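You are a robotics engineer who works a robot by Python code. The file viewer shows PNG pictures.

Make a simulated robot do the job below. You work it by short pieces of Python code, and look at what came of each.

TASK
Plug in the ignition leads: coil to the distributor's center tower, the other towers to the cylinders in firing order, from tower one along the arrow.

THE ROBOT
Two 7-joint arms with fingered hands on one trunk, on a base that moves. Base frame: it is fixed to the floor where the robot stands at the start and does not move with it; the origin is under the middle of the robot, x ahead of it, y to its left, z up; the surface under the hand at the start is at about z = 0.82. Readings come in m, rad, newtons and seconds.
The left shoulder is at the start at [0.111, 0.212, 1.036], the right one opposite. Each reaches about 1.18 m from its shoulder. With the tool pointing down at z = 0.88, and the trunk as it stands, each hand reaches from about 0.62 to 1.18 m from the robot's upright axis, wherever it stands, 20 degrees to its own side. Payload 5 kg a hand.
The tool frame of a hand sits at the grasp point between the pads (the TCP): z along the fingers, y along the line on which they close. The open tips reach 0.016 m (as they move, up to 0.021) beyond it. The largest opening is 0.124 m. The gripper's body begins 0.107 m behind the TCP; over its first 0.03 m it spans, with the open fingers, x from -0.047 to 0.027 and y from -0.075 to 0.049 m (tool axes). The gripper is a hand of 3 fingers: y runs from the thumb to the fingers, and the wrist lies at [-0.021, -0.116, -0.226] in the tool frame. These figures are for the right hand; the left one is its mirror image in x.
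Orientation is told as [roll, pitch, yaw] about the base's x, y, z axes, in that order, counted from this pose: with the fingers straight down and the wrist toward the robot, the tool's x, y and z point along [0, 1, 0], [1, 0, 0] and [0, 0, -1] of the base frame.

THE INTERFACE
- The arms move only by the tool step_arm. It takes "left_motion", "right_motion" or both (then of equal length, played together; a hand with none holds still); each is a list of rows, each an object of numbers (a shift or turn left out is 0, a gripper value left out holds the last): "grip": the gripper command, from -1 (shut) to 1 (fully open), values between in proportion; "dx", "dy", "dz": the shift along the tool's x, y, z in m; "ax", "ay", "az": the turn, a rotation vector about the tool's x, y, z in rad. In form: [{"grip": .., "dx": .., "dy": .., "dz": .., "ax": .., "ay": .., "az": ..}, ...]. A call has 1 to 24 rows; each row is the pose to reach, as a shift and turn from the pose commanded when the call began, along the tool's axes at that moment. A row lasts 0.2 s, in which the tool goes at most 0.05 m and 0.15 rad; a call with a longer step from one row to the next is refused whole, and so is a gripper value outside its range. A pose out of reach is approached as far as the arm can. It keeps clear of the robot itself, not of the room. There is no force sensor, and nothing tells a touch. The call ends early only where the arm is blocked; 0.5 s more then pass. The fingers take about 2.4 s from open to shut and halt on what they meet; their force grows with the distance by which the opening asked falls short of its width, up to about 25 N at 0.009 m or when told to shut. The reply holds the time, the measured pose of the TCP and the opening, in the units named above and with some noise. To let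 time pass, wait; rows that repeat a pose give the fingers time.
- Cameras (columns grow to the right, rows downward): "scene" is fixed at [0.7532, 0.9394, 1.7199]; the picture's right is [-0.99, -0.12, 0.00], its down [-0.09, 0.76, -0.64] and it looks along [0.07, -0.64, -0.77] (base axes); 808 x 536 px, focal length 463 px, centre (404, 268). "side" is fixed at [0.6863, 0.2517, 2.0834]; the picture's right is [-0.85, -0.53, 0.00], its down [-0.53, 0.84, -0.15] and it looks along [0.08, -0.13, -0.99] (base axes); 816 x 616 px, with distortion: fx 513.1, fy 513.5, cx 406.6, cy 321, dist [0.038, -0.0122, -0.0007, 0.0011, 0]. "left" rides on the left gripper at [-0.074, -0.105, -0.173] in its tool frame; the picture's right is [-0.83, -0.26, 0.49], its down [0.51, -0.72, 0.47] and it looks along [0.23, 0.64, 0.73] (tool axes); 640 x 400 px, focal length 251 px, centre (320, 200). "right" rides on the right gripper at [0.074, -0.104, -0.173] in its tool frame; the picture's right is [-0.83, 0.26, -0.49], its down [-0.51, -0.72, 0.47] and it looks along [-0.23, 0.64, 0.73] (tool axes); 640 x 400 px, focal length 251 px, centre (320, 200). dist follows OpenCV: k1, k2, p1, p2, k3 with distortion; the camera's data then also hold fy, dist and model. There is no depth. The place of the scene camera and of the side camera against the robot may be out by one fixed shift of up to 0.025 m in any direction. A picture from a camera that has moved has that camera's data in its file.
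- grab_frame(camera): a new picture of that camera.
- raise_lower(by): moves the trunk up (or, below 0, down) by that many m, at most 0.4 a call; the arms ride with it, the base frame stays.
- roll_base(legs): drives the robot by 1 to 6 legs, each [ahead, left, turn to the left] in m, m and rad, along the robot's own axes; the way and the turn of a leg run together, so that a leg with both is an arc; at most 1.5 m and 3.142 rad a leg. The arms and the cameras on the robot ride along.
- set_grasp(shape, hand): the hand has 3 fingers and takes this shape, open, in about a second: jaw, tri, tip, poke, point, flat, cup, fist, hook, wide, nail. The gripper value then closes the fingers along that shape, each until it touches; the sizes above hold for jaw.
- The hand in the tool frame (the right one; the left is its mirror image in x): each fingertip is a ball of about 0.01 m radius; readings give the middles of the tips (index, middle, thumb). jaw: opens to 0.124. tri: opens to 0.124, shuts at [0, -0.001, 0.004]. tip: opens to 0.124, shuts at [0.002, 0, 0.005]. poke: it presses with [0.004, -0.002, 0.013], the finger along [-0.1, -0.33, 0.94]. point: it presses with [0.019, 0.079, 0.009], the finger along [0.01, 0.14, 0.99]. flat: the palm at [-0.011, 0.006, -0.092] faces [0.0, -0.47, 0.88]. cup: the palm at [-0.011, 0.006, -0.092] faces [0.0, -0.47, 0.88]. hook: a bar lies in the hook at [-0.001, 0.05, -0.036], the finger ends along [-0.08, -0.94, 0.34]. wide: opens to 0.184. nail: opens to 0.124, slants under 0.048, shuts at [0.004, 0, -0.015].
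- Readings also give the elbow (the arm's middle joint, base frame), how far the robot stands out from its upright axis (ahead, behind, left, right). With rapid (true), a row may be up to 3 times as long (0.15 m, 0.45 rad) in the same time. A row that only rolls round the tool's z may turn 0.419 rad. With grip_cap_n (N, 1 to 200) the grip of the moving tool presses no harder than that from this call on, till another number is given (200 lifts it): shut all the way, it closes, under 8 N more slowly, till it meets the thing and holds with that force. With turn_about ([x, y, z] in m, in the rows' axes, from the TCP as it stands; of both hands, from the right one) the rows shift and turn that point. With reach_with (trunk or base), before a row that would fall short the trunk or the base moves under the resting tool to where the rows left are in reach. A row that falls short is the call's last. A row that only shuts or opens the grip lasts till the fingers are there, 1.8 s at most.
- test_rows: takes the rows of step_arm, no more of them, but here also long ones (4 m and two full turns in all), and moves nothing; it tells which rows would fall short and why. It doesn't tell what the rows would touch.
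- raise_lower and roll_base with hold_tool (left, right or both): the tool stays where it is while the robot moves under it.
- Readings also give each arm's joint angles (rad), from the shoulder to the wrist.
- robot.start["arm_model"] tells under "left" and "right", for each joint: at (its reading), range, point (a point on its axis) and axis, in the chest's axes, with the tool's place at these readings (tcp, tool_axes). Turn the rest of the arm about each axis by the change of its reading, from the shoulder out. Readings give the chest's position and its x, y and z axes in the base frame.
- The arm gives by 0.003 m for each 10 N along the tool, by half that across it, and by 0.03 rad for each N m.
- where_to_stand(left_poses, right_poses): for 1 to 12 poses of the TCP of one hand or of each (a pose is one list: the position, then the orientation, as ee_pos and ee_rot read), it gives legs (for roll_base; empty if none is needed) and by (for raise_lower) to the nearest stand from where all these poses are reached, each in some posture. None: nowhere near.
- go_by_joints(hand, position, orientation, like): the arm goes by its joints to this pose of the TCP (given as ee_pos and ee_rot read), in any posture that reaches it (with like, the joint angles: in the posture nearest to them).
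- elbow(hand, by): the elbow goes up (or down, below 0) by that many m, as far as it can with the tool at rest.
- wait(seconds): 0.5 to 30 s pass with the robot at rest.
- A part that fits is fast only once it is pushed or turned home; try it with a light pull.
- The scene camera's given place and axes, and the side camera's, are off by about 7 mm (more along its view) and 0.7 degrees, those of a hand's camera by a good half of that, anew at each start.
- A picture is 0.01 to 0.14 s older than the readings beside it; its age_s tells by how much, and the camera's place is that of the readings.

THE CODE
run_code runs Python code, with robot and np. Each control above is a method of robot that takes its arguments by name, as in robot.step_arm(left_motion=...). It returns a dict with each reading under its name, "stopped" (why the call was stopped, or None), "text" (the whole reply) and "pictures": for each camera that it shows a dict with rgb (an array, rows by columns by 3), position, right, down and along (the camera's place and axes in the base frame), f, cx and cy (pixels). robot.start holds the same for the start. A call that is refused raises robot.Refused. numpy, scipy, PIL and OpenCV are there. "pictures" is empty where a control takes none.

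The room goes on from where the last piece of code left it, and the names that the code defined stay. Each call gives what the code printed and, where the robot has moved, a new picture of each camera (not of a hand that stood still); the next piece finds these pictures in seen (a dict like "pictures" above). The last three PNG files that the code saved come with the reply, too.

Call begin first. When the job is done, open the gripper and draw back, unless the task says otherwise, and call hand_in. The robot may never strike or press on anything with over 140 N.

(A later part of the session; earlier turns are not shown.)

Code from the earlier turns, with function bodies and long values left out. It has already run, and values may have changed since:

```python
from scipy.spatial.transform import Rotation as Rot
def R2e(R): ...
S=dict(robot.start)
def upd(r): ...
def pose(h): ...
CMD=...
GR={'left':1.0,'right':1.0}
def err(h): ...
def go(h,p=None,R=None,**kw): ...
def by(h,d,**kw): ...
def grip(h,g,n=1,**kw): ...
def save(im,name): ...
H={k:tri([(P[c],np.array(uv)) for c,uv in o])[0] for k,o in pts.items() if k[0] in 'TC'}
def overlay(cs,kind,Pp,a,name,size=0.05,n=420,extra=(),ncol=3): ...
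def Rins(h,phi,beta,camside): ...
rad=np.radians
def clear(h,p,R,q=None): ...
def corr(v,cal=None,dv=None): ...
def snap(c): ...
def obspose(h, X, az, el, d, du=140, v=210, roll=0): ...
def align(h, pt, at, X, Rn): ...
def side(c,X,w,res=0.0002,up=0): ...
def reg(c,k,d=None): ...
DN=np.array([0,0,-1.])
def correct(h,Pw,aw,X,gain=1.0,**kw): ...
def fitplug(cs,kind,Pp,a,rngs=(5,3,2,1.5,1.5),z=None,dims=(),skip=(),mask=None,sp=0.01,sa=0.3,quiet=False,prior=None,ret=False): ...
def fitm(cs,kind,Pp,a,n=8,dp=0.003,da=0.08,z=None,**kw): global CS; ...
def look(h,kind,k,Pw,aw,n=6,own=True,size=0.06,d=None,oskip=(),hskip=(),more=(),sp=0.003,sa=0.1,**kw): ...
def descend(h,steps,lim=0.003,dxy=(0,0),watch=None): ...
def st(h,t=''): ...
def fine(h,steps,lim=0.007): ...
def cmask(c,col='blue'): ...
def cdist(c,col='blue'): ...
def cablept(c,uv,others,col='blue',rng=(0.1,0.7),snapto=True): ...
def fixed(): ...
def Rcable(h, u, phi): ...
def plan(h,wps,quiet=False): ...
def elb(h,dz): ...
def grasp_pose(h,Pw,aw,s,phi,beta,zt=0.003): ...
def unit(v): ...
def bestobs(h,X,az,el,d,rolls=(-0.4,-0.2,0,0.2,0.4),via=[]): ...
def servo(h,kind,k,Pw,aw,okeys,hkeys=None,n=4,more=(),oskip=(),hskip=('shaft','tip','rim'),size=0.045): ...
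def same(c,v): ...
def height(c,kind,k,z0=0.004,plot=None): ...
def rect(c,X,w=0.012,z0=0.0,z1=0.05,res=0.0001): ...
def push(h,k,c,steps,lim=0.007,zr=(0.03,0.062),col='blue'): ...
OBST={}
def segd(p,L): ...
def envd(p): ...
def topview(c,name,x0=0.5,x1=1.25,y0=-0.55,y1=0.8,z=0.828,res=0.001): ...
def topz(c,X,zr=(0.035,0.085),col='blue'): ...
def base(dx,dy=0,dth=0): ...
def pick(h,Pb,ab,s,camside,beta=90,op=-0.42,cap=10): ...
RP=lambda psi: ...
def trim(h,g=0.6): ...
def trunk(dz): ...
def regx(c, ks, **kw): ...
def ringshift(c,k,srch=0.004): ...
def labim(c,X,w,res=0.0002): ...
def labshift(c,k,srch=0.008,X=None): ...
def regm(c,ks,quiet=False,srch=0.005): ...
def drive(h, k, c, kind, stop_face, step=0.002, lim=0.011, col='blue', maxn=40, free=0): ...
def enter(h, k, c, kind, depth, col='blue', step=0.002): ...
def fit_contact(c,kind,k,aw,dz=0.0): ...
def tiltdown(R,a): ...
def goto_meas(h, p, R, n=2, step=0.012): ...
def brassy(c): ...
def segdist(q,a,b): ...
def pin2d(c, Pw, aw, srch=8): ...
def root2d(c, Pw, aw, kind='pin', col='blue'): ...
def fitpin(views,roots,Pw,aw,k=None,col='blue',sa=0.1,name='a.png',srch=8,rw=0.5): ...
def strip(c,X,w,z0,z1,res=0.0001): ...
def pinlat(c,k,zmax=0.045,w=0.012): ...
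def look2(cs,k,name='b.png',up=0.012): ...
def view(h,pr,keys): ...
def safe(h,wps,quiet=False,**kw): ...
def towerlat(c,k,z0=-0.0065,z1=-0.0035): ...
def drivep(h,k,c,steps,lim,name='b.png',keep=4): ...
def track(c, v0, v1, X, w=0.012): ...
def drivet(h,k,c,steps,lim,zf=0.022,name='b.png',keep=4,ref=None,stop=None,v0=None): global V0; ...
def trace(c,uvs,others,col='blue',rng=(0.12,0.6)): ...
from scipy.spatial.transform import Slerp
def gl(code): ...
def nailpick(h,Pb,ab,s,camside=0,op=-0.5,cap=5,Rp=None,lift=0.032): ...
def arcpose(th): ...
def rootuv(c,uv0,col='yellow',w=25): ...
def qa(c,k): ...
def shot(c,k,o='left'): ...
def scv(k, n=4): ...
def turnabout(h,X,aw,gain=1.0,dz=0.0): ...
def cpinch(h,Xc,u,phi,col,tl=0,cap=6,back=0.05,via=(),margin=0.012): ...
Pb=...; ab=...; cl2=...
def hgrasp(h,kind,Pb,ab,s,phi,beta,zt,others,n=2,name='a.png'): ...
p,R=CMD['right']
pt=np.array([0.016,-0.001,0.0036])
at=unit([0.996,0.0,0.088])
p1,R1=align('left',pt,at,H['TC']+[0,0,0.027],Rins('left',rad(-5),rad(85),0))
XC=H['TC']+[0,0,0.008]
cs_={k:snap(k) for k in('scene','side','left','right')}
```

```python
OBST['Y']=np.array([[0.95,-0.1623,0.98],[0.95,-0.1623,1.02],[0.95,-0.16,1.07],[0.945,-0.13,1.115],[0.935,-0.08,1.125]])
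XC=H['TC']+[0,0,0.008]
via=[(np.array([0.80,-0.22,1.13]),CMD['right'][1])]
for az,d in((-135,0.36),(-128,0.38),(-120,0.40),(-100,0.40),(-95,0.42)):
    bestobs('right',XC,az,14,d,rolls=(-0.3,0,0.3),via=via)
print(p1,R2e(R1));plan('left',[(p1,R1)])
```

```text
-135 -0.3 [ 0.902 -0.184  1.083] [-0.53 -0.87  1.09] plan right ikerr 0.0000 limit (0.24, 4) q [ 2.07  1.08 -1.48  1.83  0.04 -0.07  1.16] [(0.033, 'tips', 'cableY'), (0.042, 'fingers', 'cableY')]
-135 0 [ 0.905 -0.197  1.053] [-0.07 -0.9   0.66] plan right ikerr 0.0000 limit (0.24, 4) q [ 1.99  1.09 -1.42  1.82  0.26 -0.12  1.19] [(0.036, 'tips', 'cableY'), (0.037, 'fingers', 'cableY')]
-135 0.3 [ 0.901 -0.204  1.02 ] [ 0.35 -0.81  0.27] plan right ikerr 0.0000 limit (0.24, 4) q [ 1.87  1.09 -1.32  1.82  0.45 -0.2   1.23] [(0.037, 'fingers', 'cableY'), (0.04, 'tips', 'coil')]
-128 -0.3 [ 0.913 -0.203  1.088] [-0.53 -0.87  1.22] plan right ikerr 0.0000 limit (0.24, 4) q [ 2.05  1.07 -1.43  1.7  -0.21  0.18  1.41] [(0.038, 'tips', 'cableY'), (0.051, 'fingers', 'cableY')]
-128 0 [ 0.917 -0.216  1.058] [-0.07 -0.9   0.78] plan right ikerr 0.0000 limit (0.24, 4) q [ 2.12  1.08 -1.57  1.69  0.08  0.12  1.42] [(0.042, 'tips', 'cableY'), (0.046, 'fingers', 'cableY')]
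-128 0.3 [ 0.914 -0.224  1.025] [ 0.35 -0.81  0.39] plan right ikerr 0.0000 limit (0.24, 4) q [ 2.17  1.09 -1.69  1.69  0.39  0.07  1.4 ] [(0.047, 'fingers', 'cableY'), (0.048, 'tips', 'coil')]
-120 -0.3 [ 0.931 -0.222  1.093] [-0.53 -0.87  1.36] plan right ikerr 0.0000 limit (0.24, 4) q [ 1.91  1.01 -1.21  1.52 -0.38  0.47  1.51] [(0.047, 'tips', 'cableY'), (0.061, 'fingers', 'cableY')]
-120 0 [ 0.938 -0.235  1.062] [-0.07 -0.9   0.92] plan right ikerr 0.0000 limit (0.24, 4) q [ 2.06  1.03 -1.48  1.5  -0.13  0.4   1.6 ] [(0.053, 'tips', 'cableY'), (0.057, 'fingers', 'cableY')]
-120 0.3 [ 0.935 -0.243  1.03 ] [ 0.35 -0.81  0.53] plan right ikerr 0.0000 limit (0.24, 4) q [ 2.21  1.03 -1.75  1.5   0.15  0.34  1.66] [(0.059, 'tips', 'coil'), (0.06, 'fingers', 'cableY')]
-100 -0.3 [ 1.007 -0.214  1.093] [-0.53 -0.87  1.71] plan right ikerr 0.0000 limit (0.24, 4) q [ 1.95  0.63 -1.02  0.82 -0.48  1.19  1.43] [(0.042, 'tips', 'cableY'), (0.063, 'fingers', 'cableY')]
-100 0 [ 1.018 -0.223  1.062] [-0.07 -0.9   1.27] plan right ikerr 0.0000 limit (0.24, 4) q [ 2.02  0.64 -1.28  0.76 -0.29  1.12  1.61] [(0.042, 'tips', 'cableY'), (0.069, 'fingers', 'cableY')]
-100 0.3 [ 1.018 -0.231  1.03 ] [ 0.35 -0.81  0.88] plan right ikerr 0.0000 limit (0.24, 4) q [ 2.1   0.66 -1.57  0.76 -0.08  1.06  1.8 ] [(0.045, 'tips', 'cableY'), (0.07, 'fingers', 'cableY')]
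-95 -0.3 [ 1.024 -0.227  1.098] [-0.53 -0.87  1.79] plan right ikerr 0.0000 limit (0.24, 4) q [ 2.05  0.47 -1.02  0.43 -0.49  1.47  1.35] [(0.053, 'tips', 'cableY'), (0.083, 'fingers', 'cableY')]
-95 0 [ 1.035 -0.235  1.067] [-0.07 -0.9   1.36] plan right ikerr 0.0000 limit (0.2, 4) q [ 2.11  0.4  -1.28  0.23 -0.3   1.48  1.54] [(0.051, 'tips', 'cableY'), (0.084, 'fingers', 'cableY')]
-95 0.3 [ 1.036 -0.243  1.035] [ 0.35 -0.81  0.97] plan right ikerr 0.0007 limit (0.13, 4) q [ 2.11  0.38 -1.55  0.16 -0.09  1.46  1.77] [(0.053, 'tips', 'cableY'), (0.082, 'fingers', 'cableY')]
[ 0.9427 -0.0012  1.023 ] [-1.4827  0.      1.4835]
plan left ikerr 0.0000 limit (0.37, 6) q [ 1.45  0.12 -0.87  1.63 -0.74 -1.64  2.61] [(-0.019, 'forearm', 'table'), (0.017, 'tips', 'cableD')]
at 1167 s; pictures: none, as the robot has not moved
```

```python
V1=obspose('right',XC,rad(-128),rad(14),0.38,roll=0)
print(safe('right',via+[V1]))
elb('left',0.07)
plan('left',[(p1,R1)])
cA=regm(corr(snap('right')),['TC','T4','T1'])
im=side(cA,H['TC'],0.07,res=0.0002,up=0.03);save(im,'a.png')
```

```text
plan right ikerr 0.0000 limit (0.24, 4) q [ 2.12  1.08 -1.57  1.69  0.08  0.12  1.42] [(0.042, 'tips', 'cableY'), (0.046, 'fingers', 'cableY')]
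right at [ 0.9175 -0.2172  1.0598] err mm [ 0.1 -1.1  2.3] rad [ 0.003 -0.001  0.002] gap 0.0343 q [2.155, 1.084, -1.614, 1.691, 0.216, 0.124, 1.297]
True
elbow None [0.4832, 0.3888, 0.9012] [1.56, 0.449, -1.021, 2.073, -0.183, -1.693, 2.34] [-0.6  0.8  1.3]
plan left ikerr 0.0000 limit (0.26, 7) q [ 1.58  0.21 -1.05  1.63 -0.57 -1.74  2.74] [(-0.003, 'forearm', 'table'), (0.017, 'tips', 'cableD')]
regm right [-0.5  0.9  0.2 -0.6  0.1  2.2] res px [-0.  -0.   0.  -0.2 -0.   0.2]
at 1176 s; pictures: scene, right, side, a.png
```

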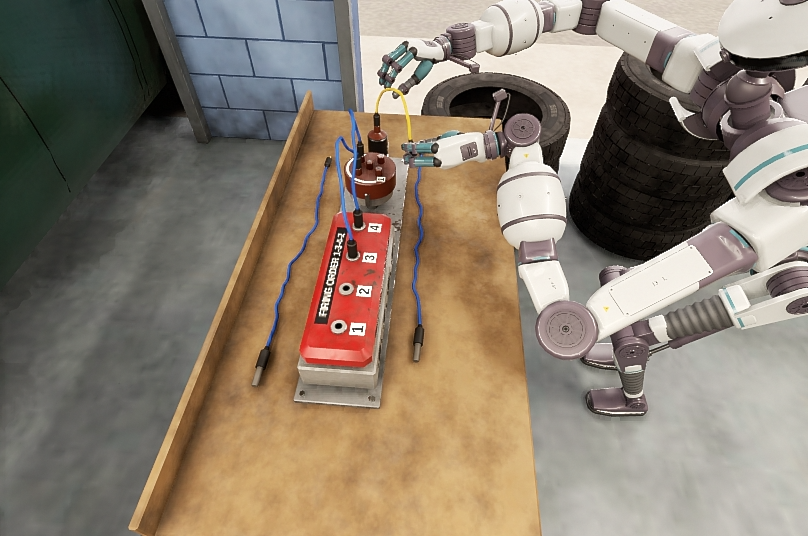

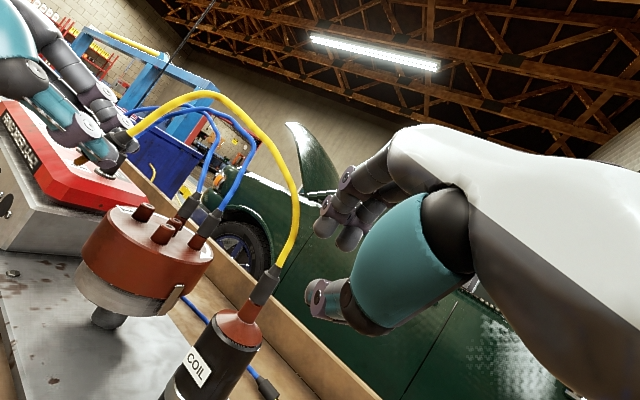

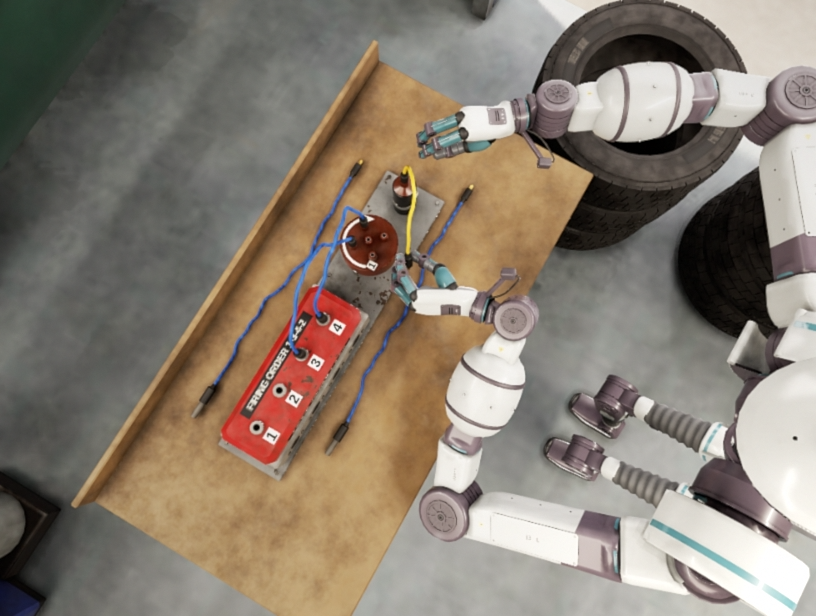

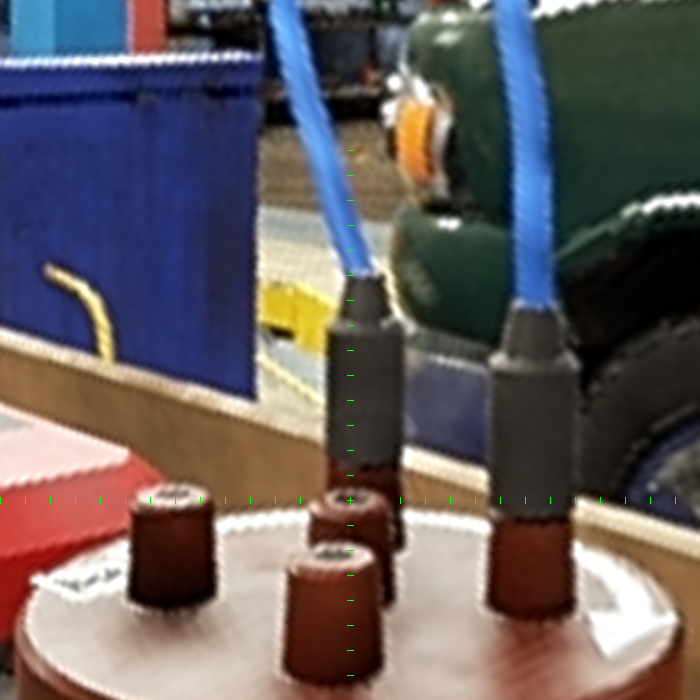

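```python
elb('left',0.045)
plan('left',[(p1,R1)])
cA=regm(corr(snap('right')),['TC','T4','T1'])
pp,RR=pose('left');Pw=pp+RR@pt;aw=RR@at;print(Pw,aw)
cl=corr(snap('left'))
P3,a3=fitpin([cA],[cA,cl],Pw,aw,col='yellow')
print(RR.T@(P3-pp),RR.T@a3,S['left_finger_gap'])
```

```text
elbow None [0.4944, 0.4105, 0.934] [1.649, 0.492, -1.124, 2.073, -0.119, -1.705, 2.438] [-0.6  0.4  1.6]
plan left ikerr 0.0000 limit (0.18, 7) q [ 1.65  0.24 -1.15  1.63 -0.49 -1.78  2.82] [(0.017, 'tips', 'cableD'), (0.02, 'forearm', 'table')]
regm right [-0.4  1.5  0.   0.   0.5  1. ] res px [-0.1  0.  -0.1 -0.2  0.2  0.2]
[0.8389 0.0077 1.0122] [-0.2147  0.2624 -0.9408]
pin face [0.8345 0.0077 1.0148] a [-0.224  0.365 -0.904] sd mm [0.5 1.2 0.3] [0.014 0.02 ] res [ 0.2  0.1  2.8  0.2  1.   0.4 -0.4] [(np.float64(0.84), 33, 0.23)]
[ 0.0149 -0.0027 -0.001 ] [0.9957 0.0889 0.0243] 0.0086
at 1177 s; pictures: scene, side, a.png
```

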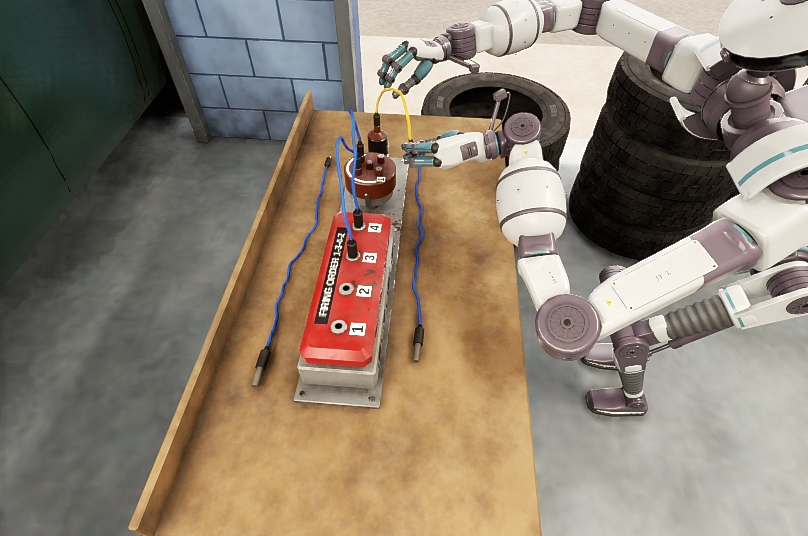

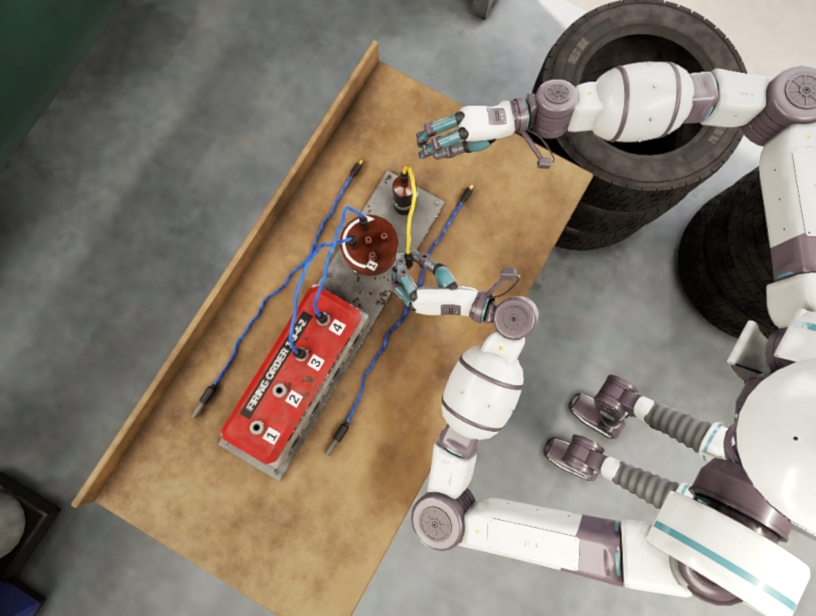

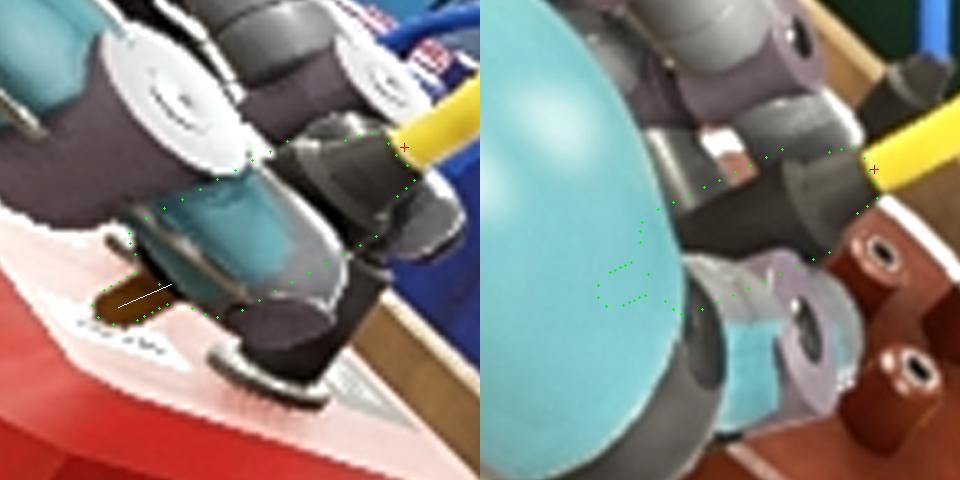

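```python
pt=(pt+RR.T@(P3-pp))/2;at=unit(at+RR.T@a3)
p1,R1=align('left',pt,at,H['TC']+[0,0,0.028],Rins('left',rad(-5),rad(85),0));print(p1,R2e(R1))
pm=(CMD['left'][0]+p1)/2+[0,0,0.01];Rm=Slerp([0,1],Rot.from_matrix([CMD['left'][1],R1]))(0.5).as_matrix()
print(safe('left',[(pm,Rm),(p1,R1)],step=0.012,astep=0.05,margin=0.005))
upd(robot.wait(seconds=0.5))
cA=same(cA,snap('right'));cl=corr(snap('left'))
pp,RR=pose('left');Pw=pp+RR@pt;aw=RR@at;print(Pw,aw)
P3,a3=fitpin([cA],[cA,cl],Pw,aw,'TC',col='yellow')
print(RR.T@(P3-pp),RR.T@a3,S['left_finger_gap'])
save(side(cA,H['TC'],0.05,res=0.00014,up=0.025),'b.png')
```

```text
[0.9446 0.0002 1.0232] [-1.5145  0.0445  1.4828]
plan left ikerr 0.0000 limit (0.14, 7) q [ 1.63  0.24 -1.14  1.62 -0.5  -1.77  2.87] [(0.016, 'forearm', 'table'), (0.017, 'tips', 'cableC')]
left at [0.9423 0.0016 1.026 ] err mm [-2.3  1.4  2.8] rad [ 0.001  0.001 -0.002] gap 0.0111 q [1.513, 0.176, -0.969, 1.637, -0.644, -1.689, 2.73]
True
[ 0.9424 -0.0007  1.0107] [-0.0014  0.0007 -1.    ]
pin face [ 0.9399 -0.0004  1.0111] a [ 0.069  0.011 -0.998] sd mm [1.7 2.2 0.6] [0.029 0.035] res [ 0.3  0.1  2.7  0.8  0.6  0.1 -0.1] [(np.float64(1.03), 37, 0.24)]
tip-hole [-3.8  2.1 16.4]
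[ 0.0152 -0.0017 -0.0012] [0.9902 0.0615 0.1253] 0.0111
at 1181 s; pictures: scene, left, side, a.png, b.png
```

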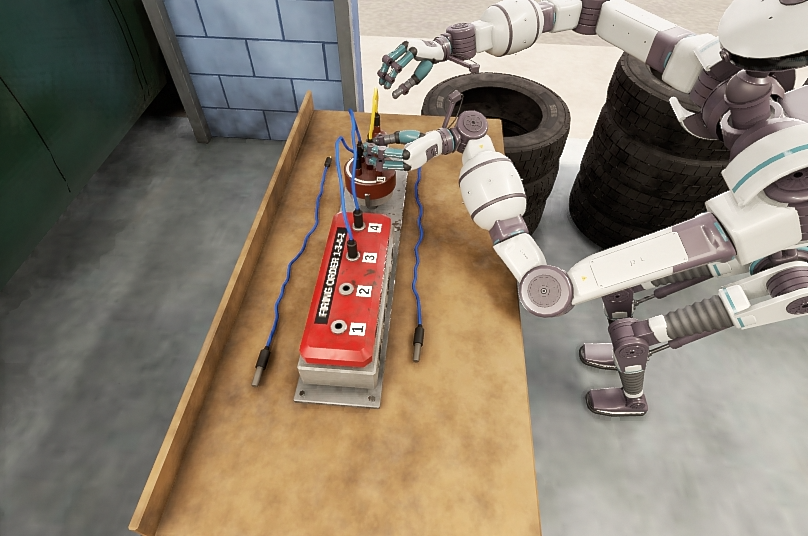

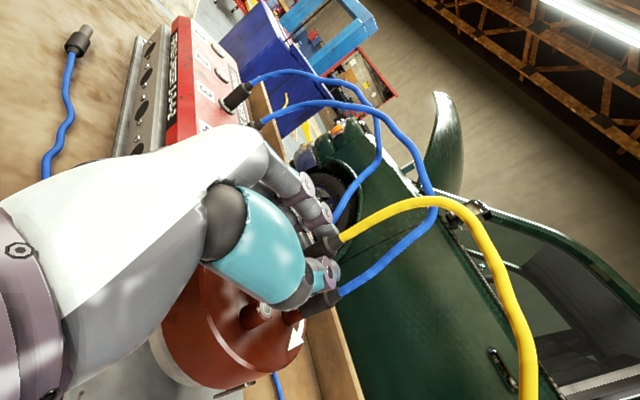

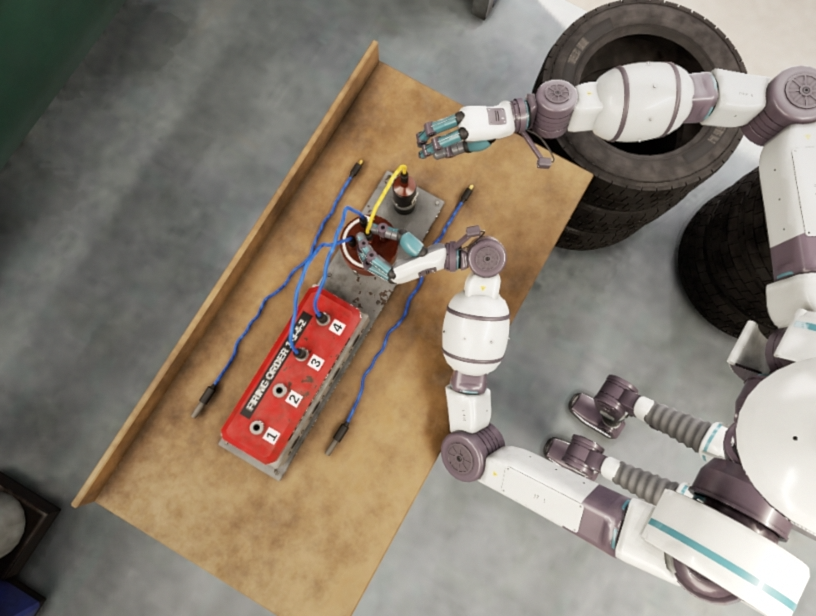

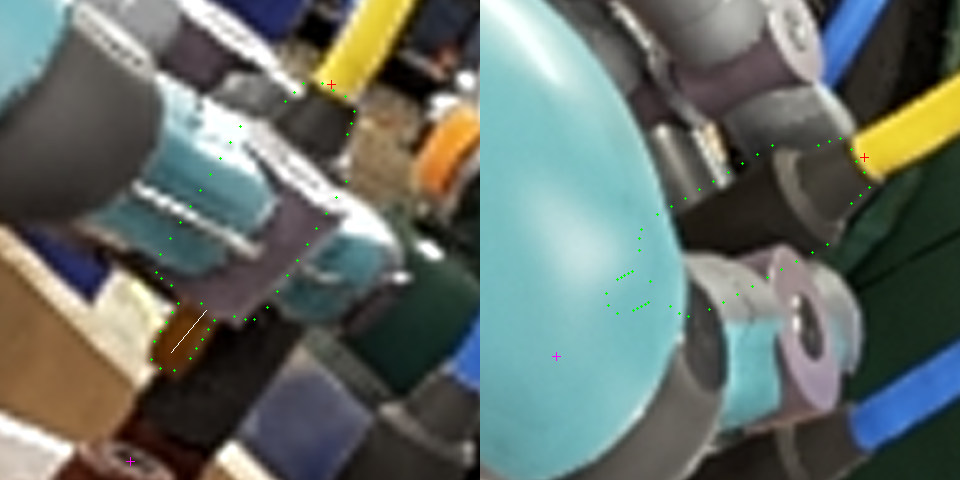

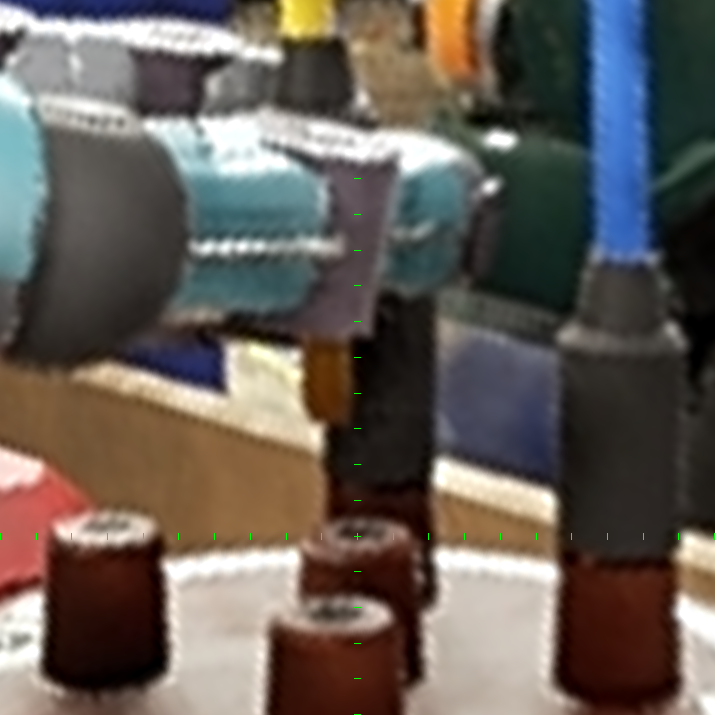

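```python
def avg(h,n=3):
    vs=[snap(h) for i in range(n)];v=dict(vs[-1]);v['rgb']=np.mean([x['rgb'] for x in vs],0).round().astype(np.uint8);return v
cA=same(cA,avg('right'))
V1=obspose('right',XC,rad(-132),rad(13),0.37,roll=0)
V2=obspose('right',XC,rad(-97),rad(13),0.40,roll=0)
Vm=obspose('right',XC,rad(-113),rad(13),0.41,roll=0)
print(safe('right',[Vm,V2]))
robot.wait(seconds=0.5);cB=regm(corr(avg('right')),['TC','T4','T1'])
P3,a3=fitpin([cA,cB],[cA,cB],P3,a3,'TC',col='yellow')
d,a=look2([cA,cB],'TC',up=0.014)
```

```text
plan right ikerr 0.0000 limit (0.54, 4) q [ 2.16  0.55 -1.72  0.57  0.14  1.25  1.45] [(0.045, 'tips', 'cableY'), (0.049, 'fingers', 'cableY')]
right at [ 1.0304 -0.2226  1.0627] err mm [ 1.5 -2.4  3.9] rad [-0.001 -0.002 -0.003] gap 0.0343 q [2.155, 0.559, -1.669, 0.572, 0.094, 1.253, 1.47]
True
regm right [-0.2  0.5 -0.4  0.6  0.   6.6] res px [-0.4 -0.4  0.5  1.  -0.1 -0.2]
pin face [ 0.9377 -0.0032  1.0114] a [ 0.024 -0.056 -0.998] sd mm [0.3 0.6 0.3] [0.018 0.036] res [ 0.3  1.9  2.7 -0.3 -1.   0.5  1.2  0.4  0.6 -1.4] [(np.float64(1.03), 37, 0.24), (np.float64(0.73), 19, 0.16)]
tip-hole [-6.7 -1.7 16.7]
  tower 1.60 r 9.5 {'top': 26.6, 'bot': 16.7, 'u': -3.96, 'sl': -0.02}
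  tower -1.38 r 8.2 {'top': 26.4, 'bot': 16.7, 'u': -6.66, 'sl': 0.02}
tip offset mm [-5.04  2.55] lean [-0.029 -0.061] lat [-5.54 -5.32]
at 1184 s; pictures: scene, right, side, a.png, b.png
```

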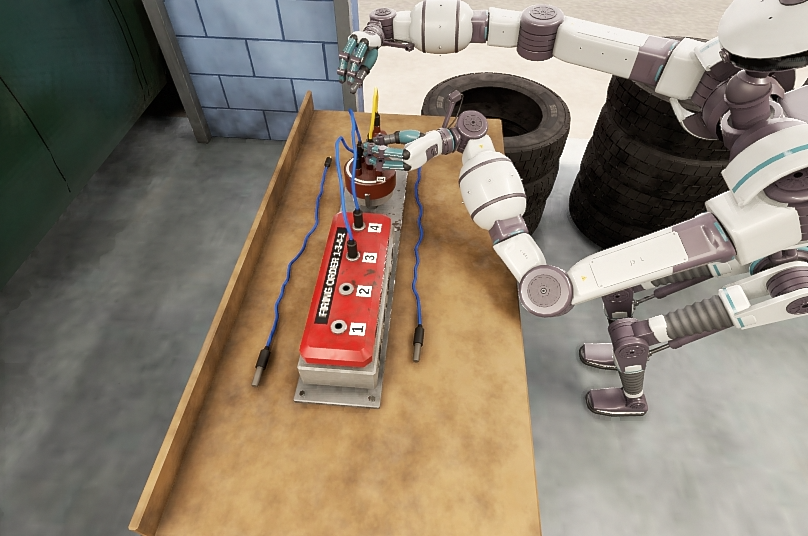

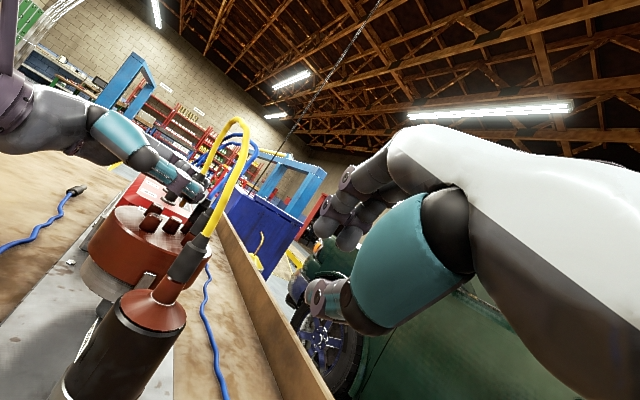

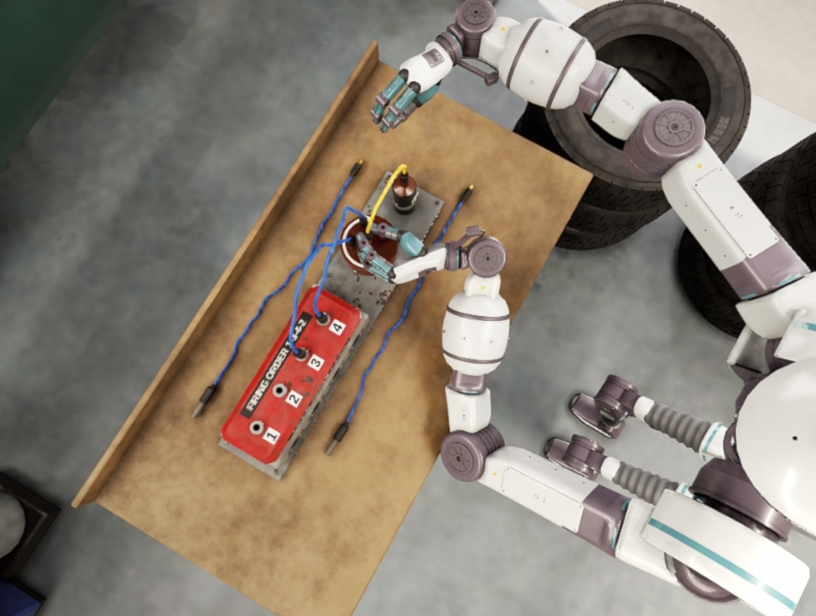

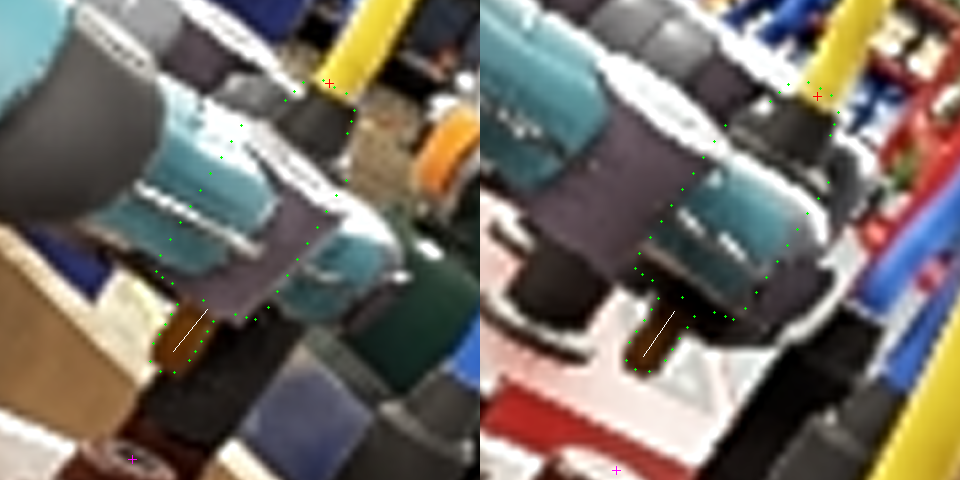

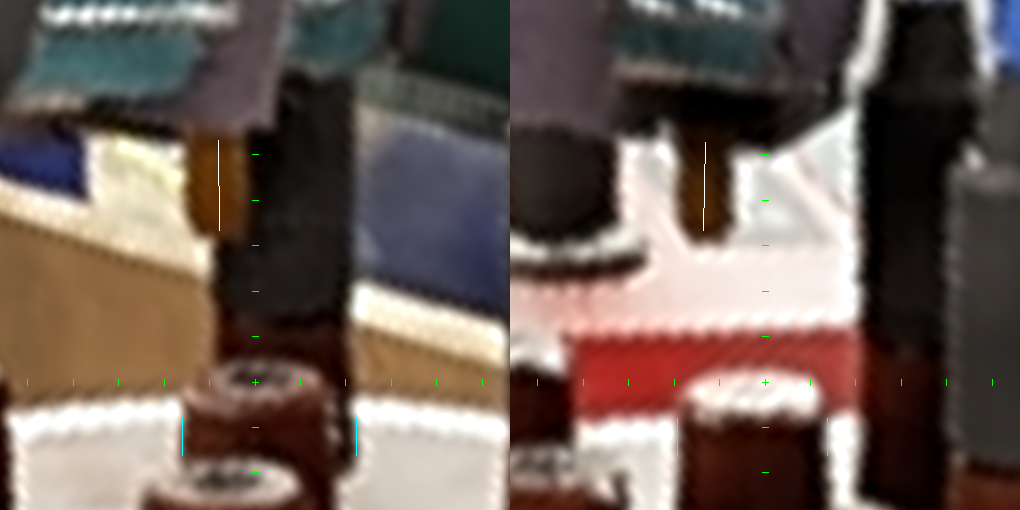

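```python
aw=unit([0.03,-0.045,-1]);Pw=H['TC']+np.array([-0.0053,0,0.0165])-aw*0.015
Pw,aw=correct('left',Pw,aw,H['TC']+[-0.0003,0,0.0275],gain=0.9,quiet=True)
by('left',[0,0,-0.007],step=0.004);Pw=H['TC']+[0,0,0.0205]
robot.wait(seconds=0.5);cB=same(cB,avg('right'))
print(safe('right',[Vm,V1]))
robot.wait(seconds=0.5);cA=regm(corr(avg('right')),['TC','T4'])
P3,a3=fitpin([cA,cB],[cA,cB],Pw,aw,'TC',col='yellow')
d,a=look2([cA,cB],'TC',up=0.012)
```

```text
left at [0.9478 0.0004 1.0138] err mm [-2.6  1.4  1.7] rad [-0.004 -0.001 -0.005] gap 0.0105 q [1.513, 0.175, -0.977, 1.614, -0.639, -1.681, 2.71]
plan right ikerr 0.0000 limit (0.74, 4) q [ 2.    1.09 -1.45  1.77  0.13 -0.02  1.33] [(0.04, 'tips', 'cableY'), (0.043, 'fingers', 'cableY')]
right at [ 0.9056 -0.2088  1.054 ] err mm [-2.6 -1.5  2. ] rad [ 0.002 -0.     0.004] gap 0.0343 q [2.011, 1.098, -1.454, 1.772, 0.216, -0.01, 1.244]
True
regm right [ 0.3 -0.2 -0.1 -0.8  0.4  2.8] res px [-0.7 -0.2  0.5  0.2]
pin face [ 0.9427 -0.0055  0.9984] a [-0.012 -0.044 -0.999] sd mm [0.3 0.5 0.3] [0.019 0.032] res [-0.2  2.2 -2.8  0.1 -2.2  0.8 -0.7 -0.4  0.3 -0.3] [(np.float64(1.16), 22, 0.3), (np.float64(0.74), 16, 0.18)]
tip-hole [-2.2 -3.8  3.6]
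  tower 1.06 r 8.2 {'top': 14.0, 'bot': 4.1, 'u': 0.42, 'sl': -0.03}
  tower -1.42 r 8.2 {'top': 11.6, 'bot': 3.2, 'u': -1.51, 'sl': 0.06}
tip offset mm [-0.09  0.77] lean [-0.079 -0.132] lat [-0.58 -0.18]
at 1190 s; pictures: scene, right, left, side, a.png, b.png
```

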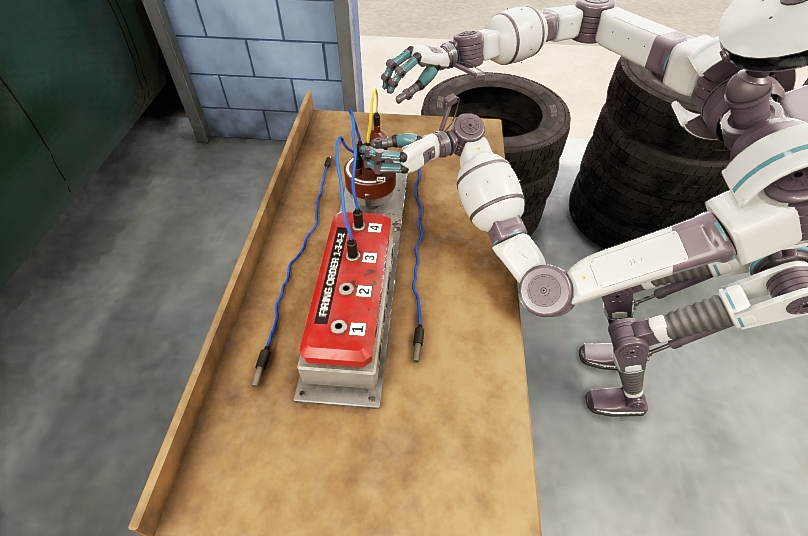

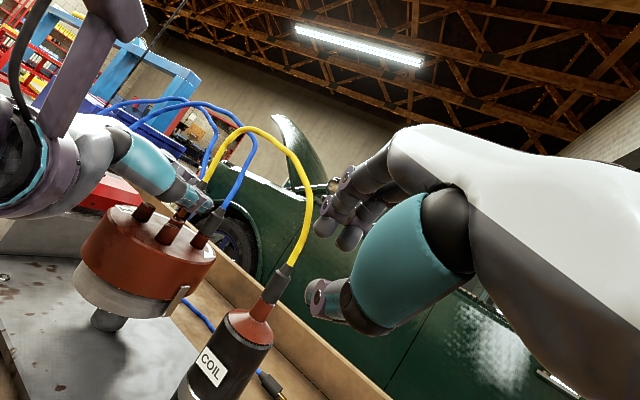

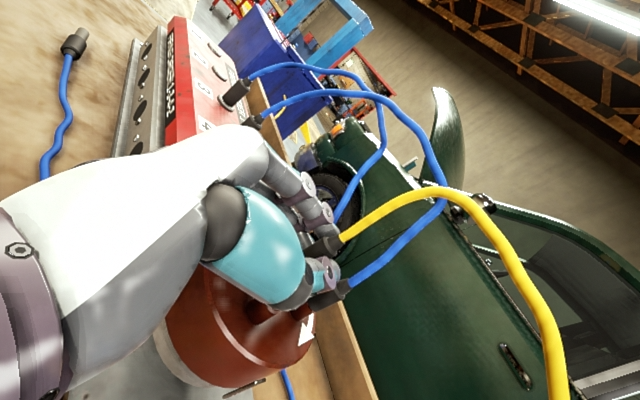

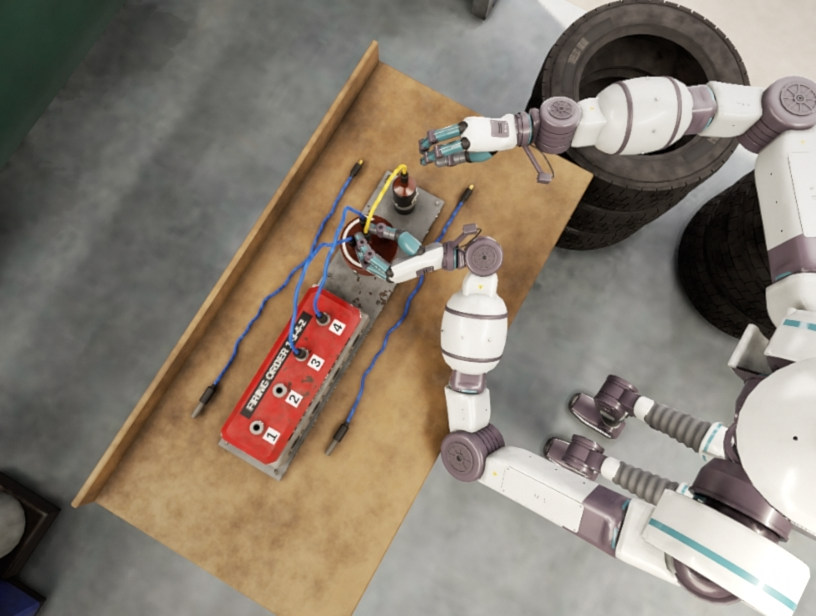

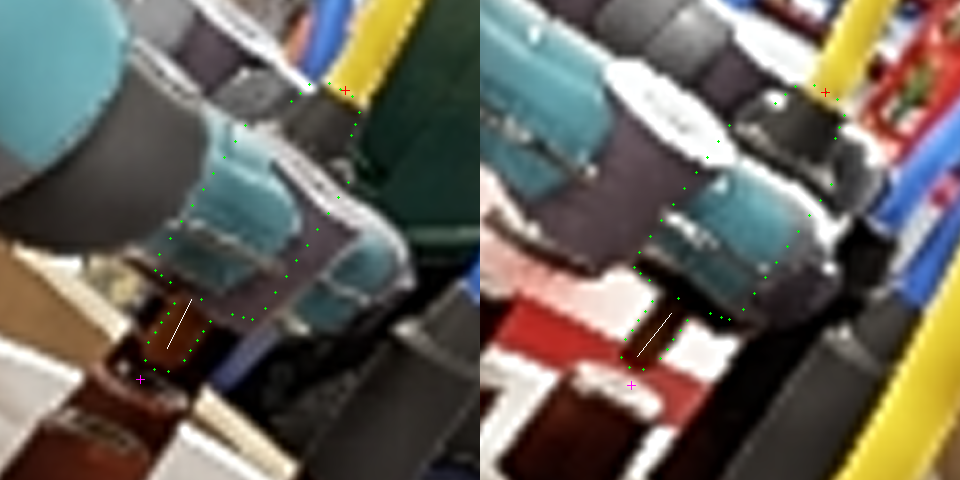

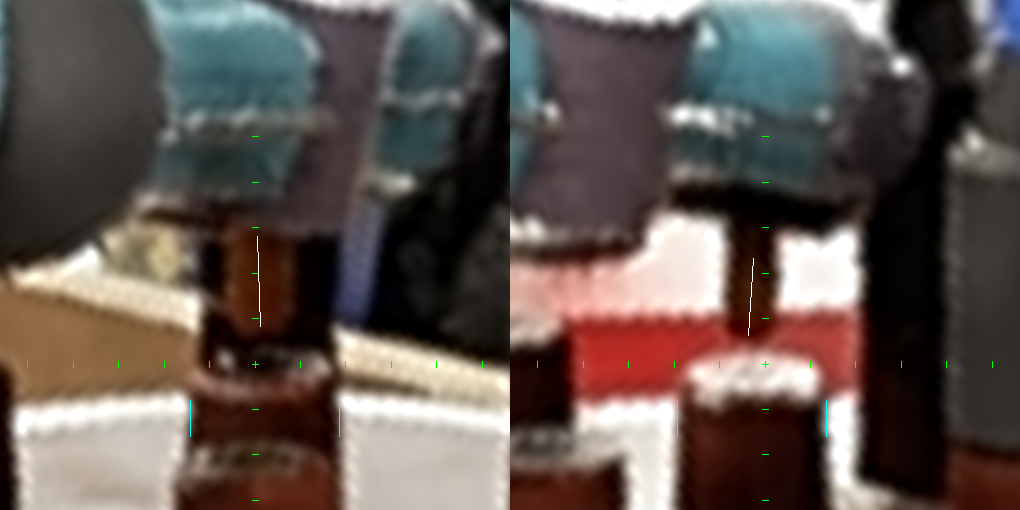

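```python
drivep('left','TC',cA,[[0.0,-0.0005,-0.0075],0.003,0.002],0.0055)
```

```text
cmd 1.0046 [ 0.9475 -0.0015  1.0064] [-2.9 -0.   1.8] [-0.004 -0.001 -0.005] brass top 6.5 u 1.2 gap 0.0106
cmd 1.0016 [0.9486 0.0003 1.0041] [-1.8  1.8  2.5] [-0.005 -0.002 -0.005] brass top 4.6 u 0.4 gap 0.0105
cmd 0.9996 [ 0.9484 -0.001   1.002 ] [-2.   0.5  2.4] [-0.005 -0.002 -0.005] None gap 0.0105
at 1193 s; pictures: scene, left, side, b.png
```

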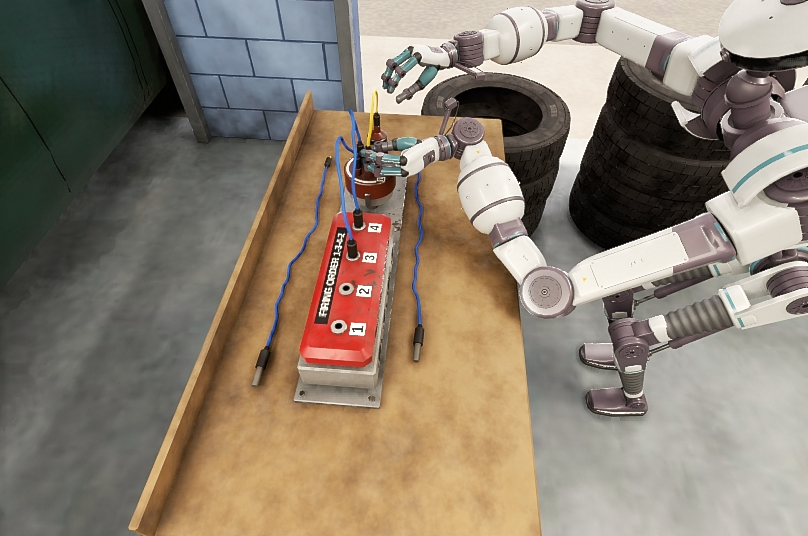

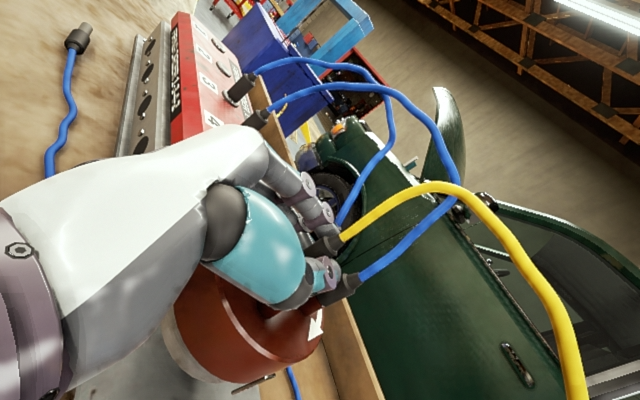

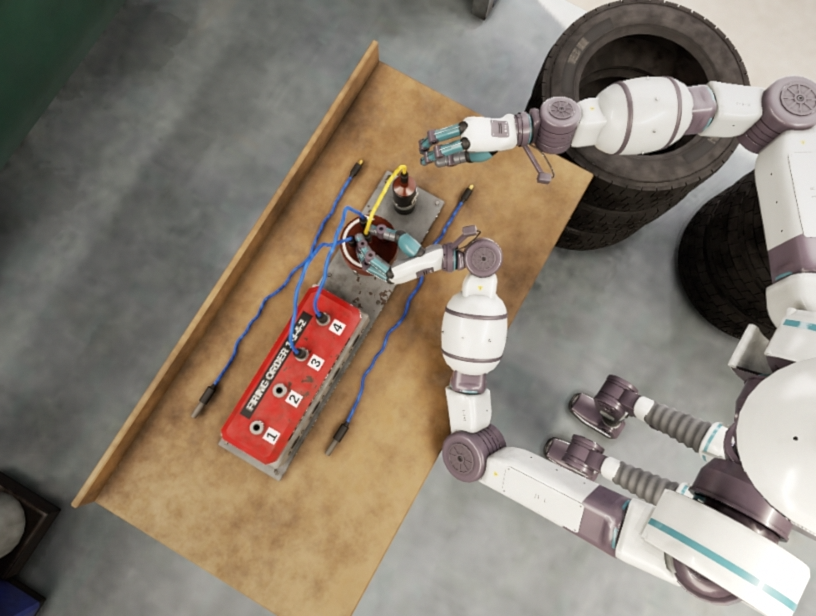

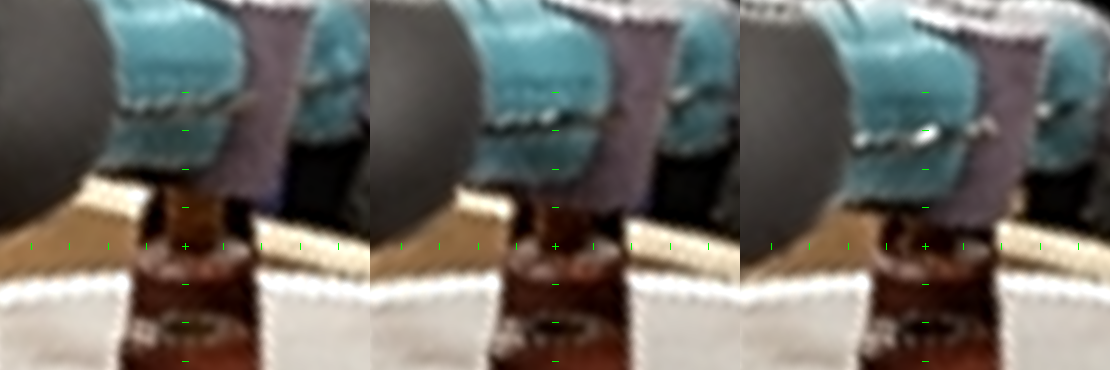

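```python
print('top',topz(same(cA,avg('right')),H['TC'],(0.03,0.062),'yellow'))
push('left','TC',cA,[0.002,0.002,0.002],lim=0.0065,col='yellow')
cc=same(cA,avg('right'));save(side(cc,H['TC'],0.05,res=0.00014,up=0.02),'b.png')
print(clear('left',*pose('left'),S['left_joint angles'])[:4])
```

```text
top 47.1
cmd 0.9976 z 1.0013 [-2.4  1.7  3.7] [-0.006 -0.003 -0.005] top 45.7 gap 0.0106
cmd 0.9956 z 0.9999 [-2.4  2.3  4.3] [-0.003 -0.006 -0.004] top 44.6 gap 0.0114
cmd 0.9936 z 0.9990 [-2.2  1.1  5.4] [-0.003 -0.007 -0.004] top 44.1 gap 0.0114
[(-0.012, 'forearm', 'table'), (-0.011, 'forearm', 'table'), (-0.003, 'fingers', 'towers'), (0.003, 'tips', 'towers')]
at 1196 s; pictures: scene, side, b.png
```

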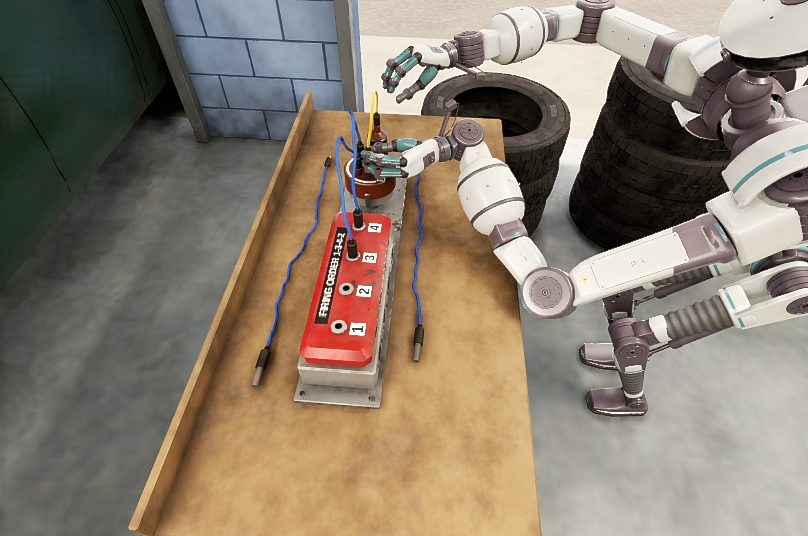

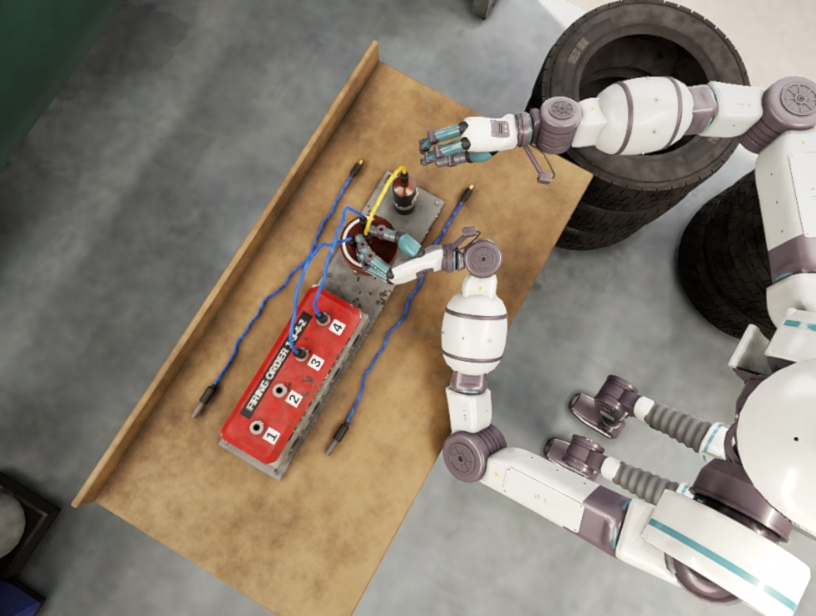

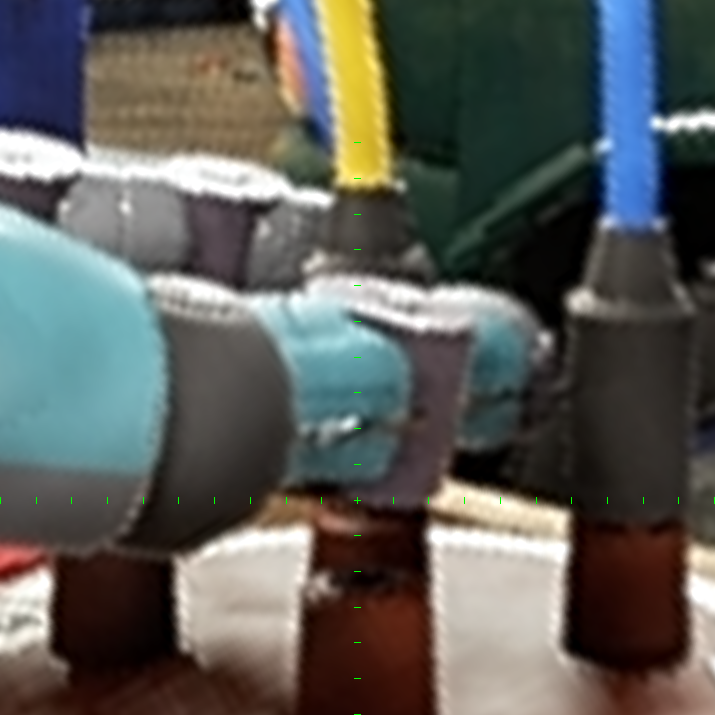

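```python
by('left',[0,0,0.0035],step=0.002,quiet=True)
print(GR,S['left_elbow'])
grip('left',-0.58,2)
top=topz(same(cA,avg('right')),H['TC'],(0.03,0.062),'yellow');print('top',top)
Pw=H['TC']+[0,0,(top-38.9)/1000]
p,R=grasp_pose('left',Pw,DN,0.0215,rad(-5),rad(80),zt=0.0015);print(p,CMD['left'][0],err('left')[0])
go('left',p-0.7*np.array([-0.0022,0.0012,0.0018]),R,step=0.003,astep=0.03)
elb('left',0.05)
print(clear('left',*pose('left'),S['left_joint angles'])[:4])
cc=same(cA,avg('right'));save(side(cc,H['TC'],0.05,res=0.00014,up=0.02),'b.png')
cl=corr(snap('left'));pp,RR=pose('left')
overlay([cl,cc],'pin',Pw,DN,'a.png',0.05,n=480,extra=[pp+RR@np.array(t) for t in S['left_fingertips']])
print(RR.T@(Pw-pp))
```

```text
{'left': -1, 'right': -0.45} [0.4959, 0.2638, 0.8557]
left gap 0.0281 [[-0.0111, 0.0219, 0.0044], [0.0119, 0.0226, 0.0053], [0.0001, -0.0251, 0.0036]] None
top 43.7
[ 0.9433 -0.0022  1.0063] [ 0.9504 -0.0015  0.9971] [-0.0026 -0.0017  0.0015]
left at [ 0.9432 -0.0019  1.0059] err mm [-1.6  1.2  0.8] rad [ 0.002 -0.002 -0.005] gap 0.0266 q [1.522, 0.169, -0.974, 1.627, -0.585, -1.724, 2.639]
elbow None [0.5219, 0.2882, 0.9086] [1.625, 0.229, -1.117, 1.625, -0.452, -1.791, 2.751] [-1.9  1.2  0.3]
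[(0.007, 'fingers', 'towers'), (0.009, 'tips', 'towers'), (0.011, 'forearm', 'table'), (0.018, 'thumb', 'towers')]
[ 0.0202 -0.0003  0.0054]
at 1202 s; pictures: scene, left, side, b.png, a.png
```

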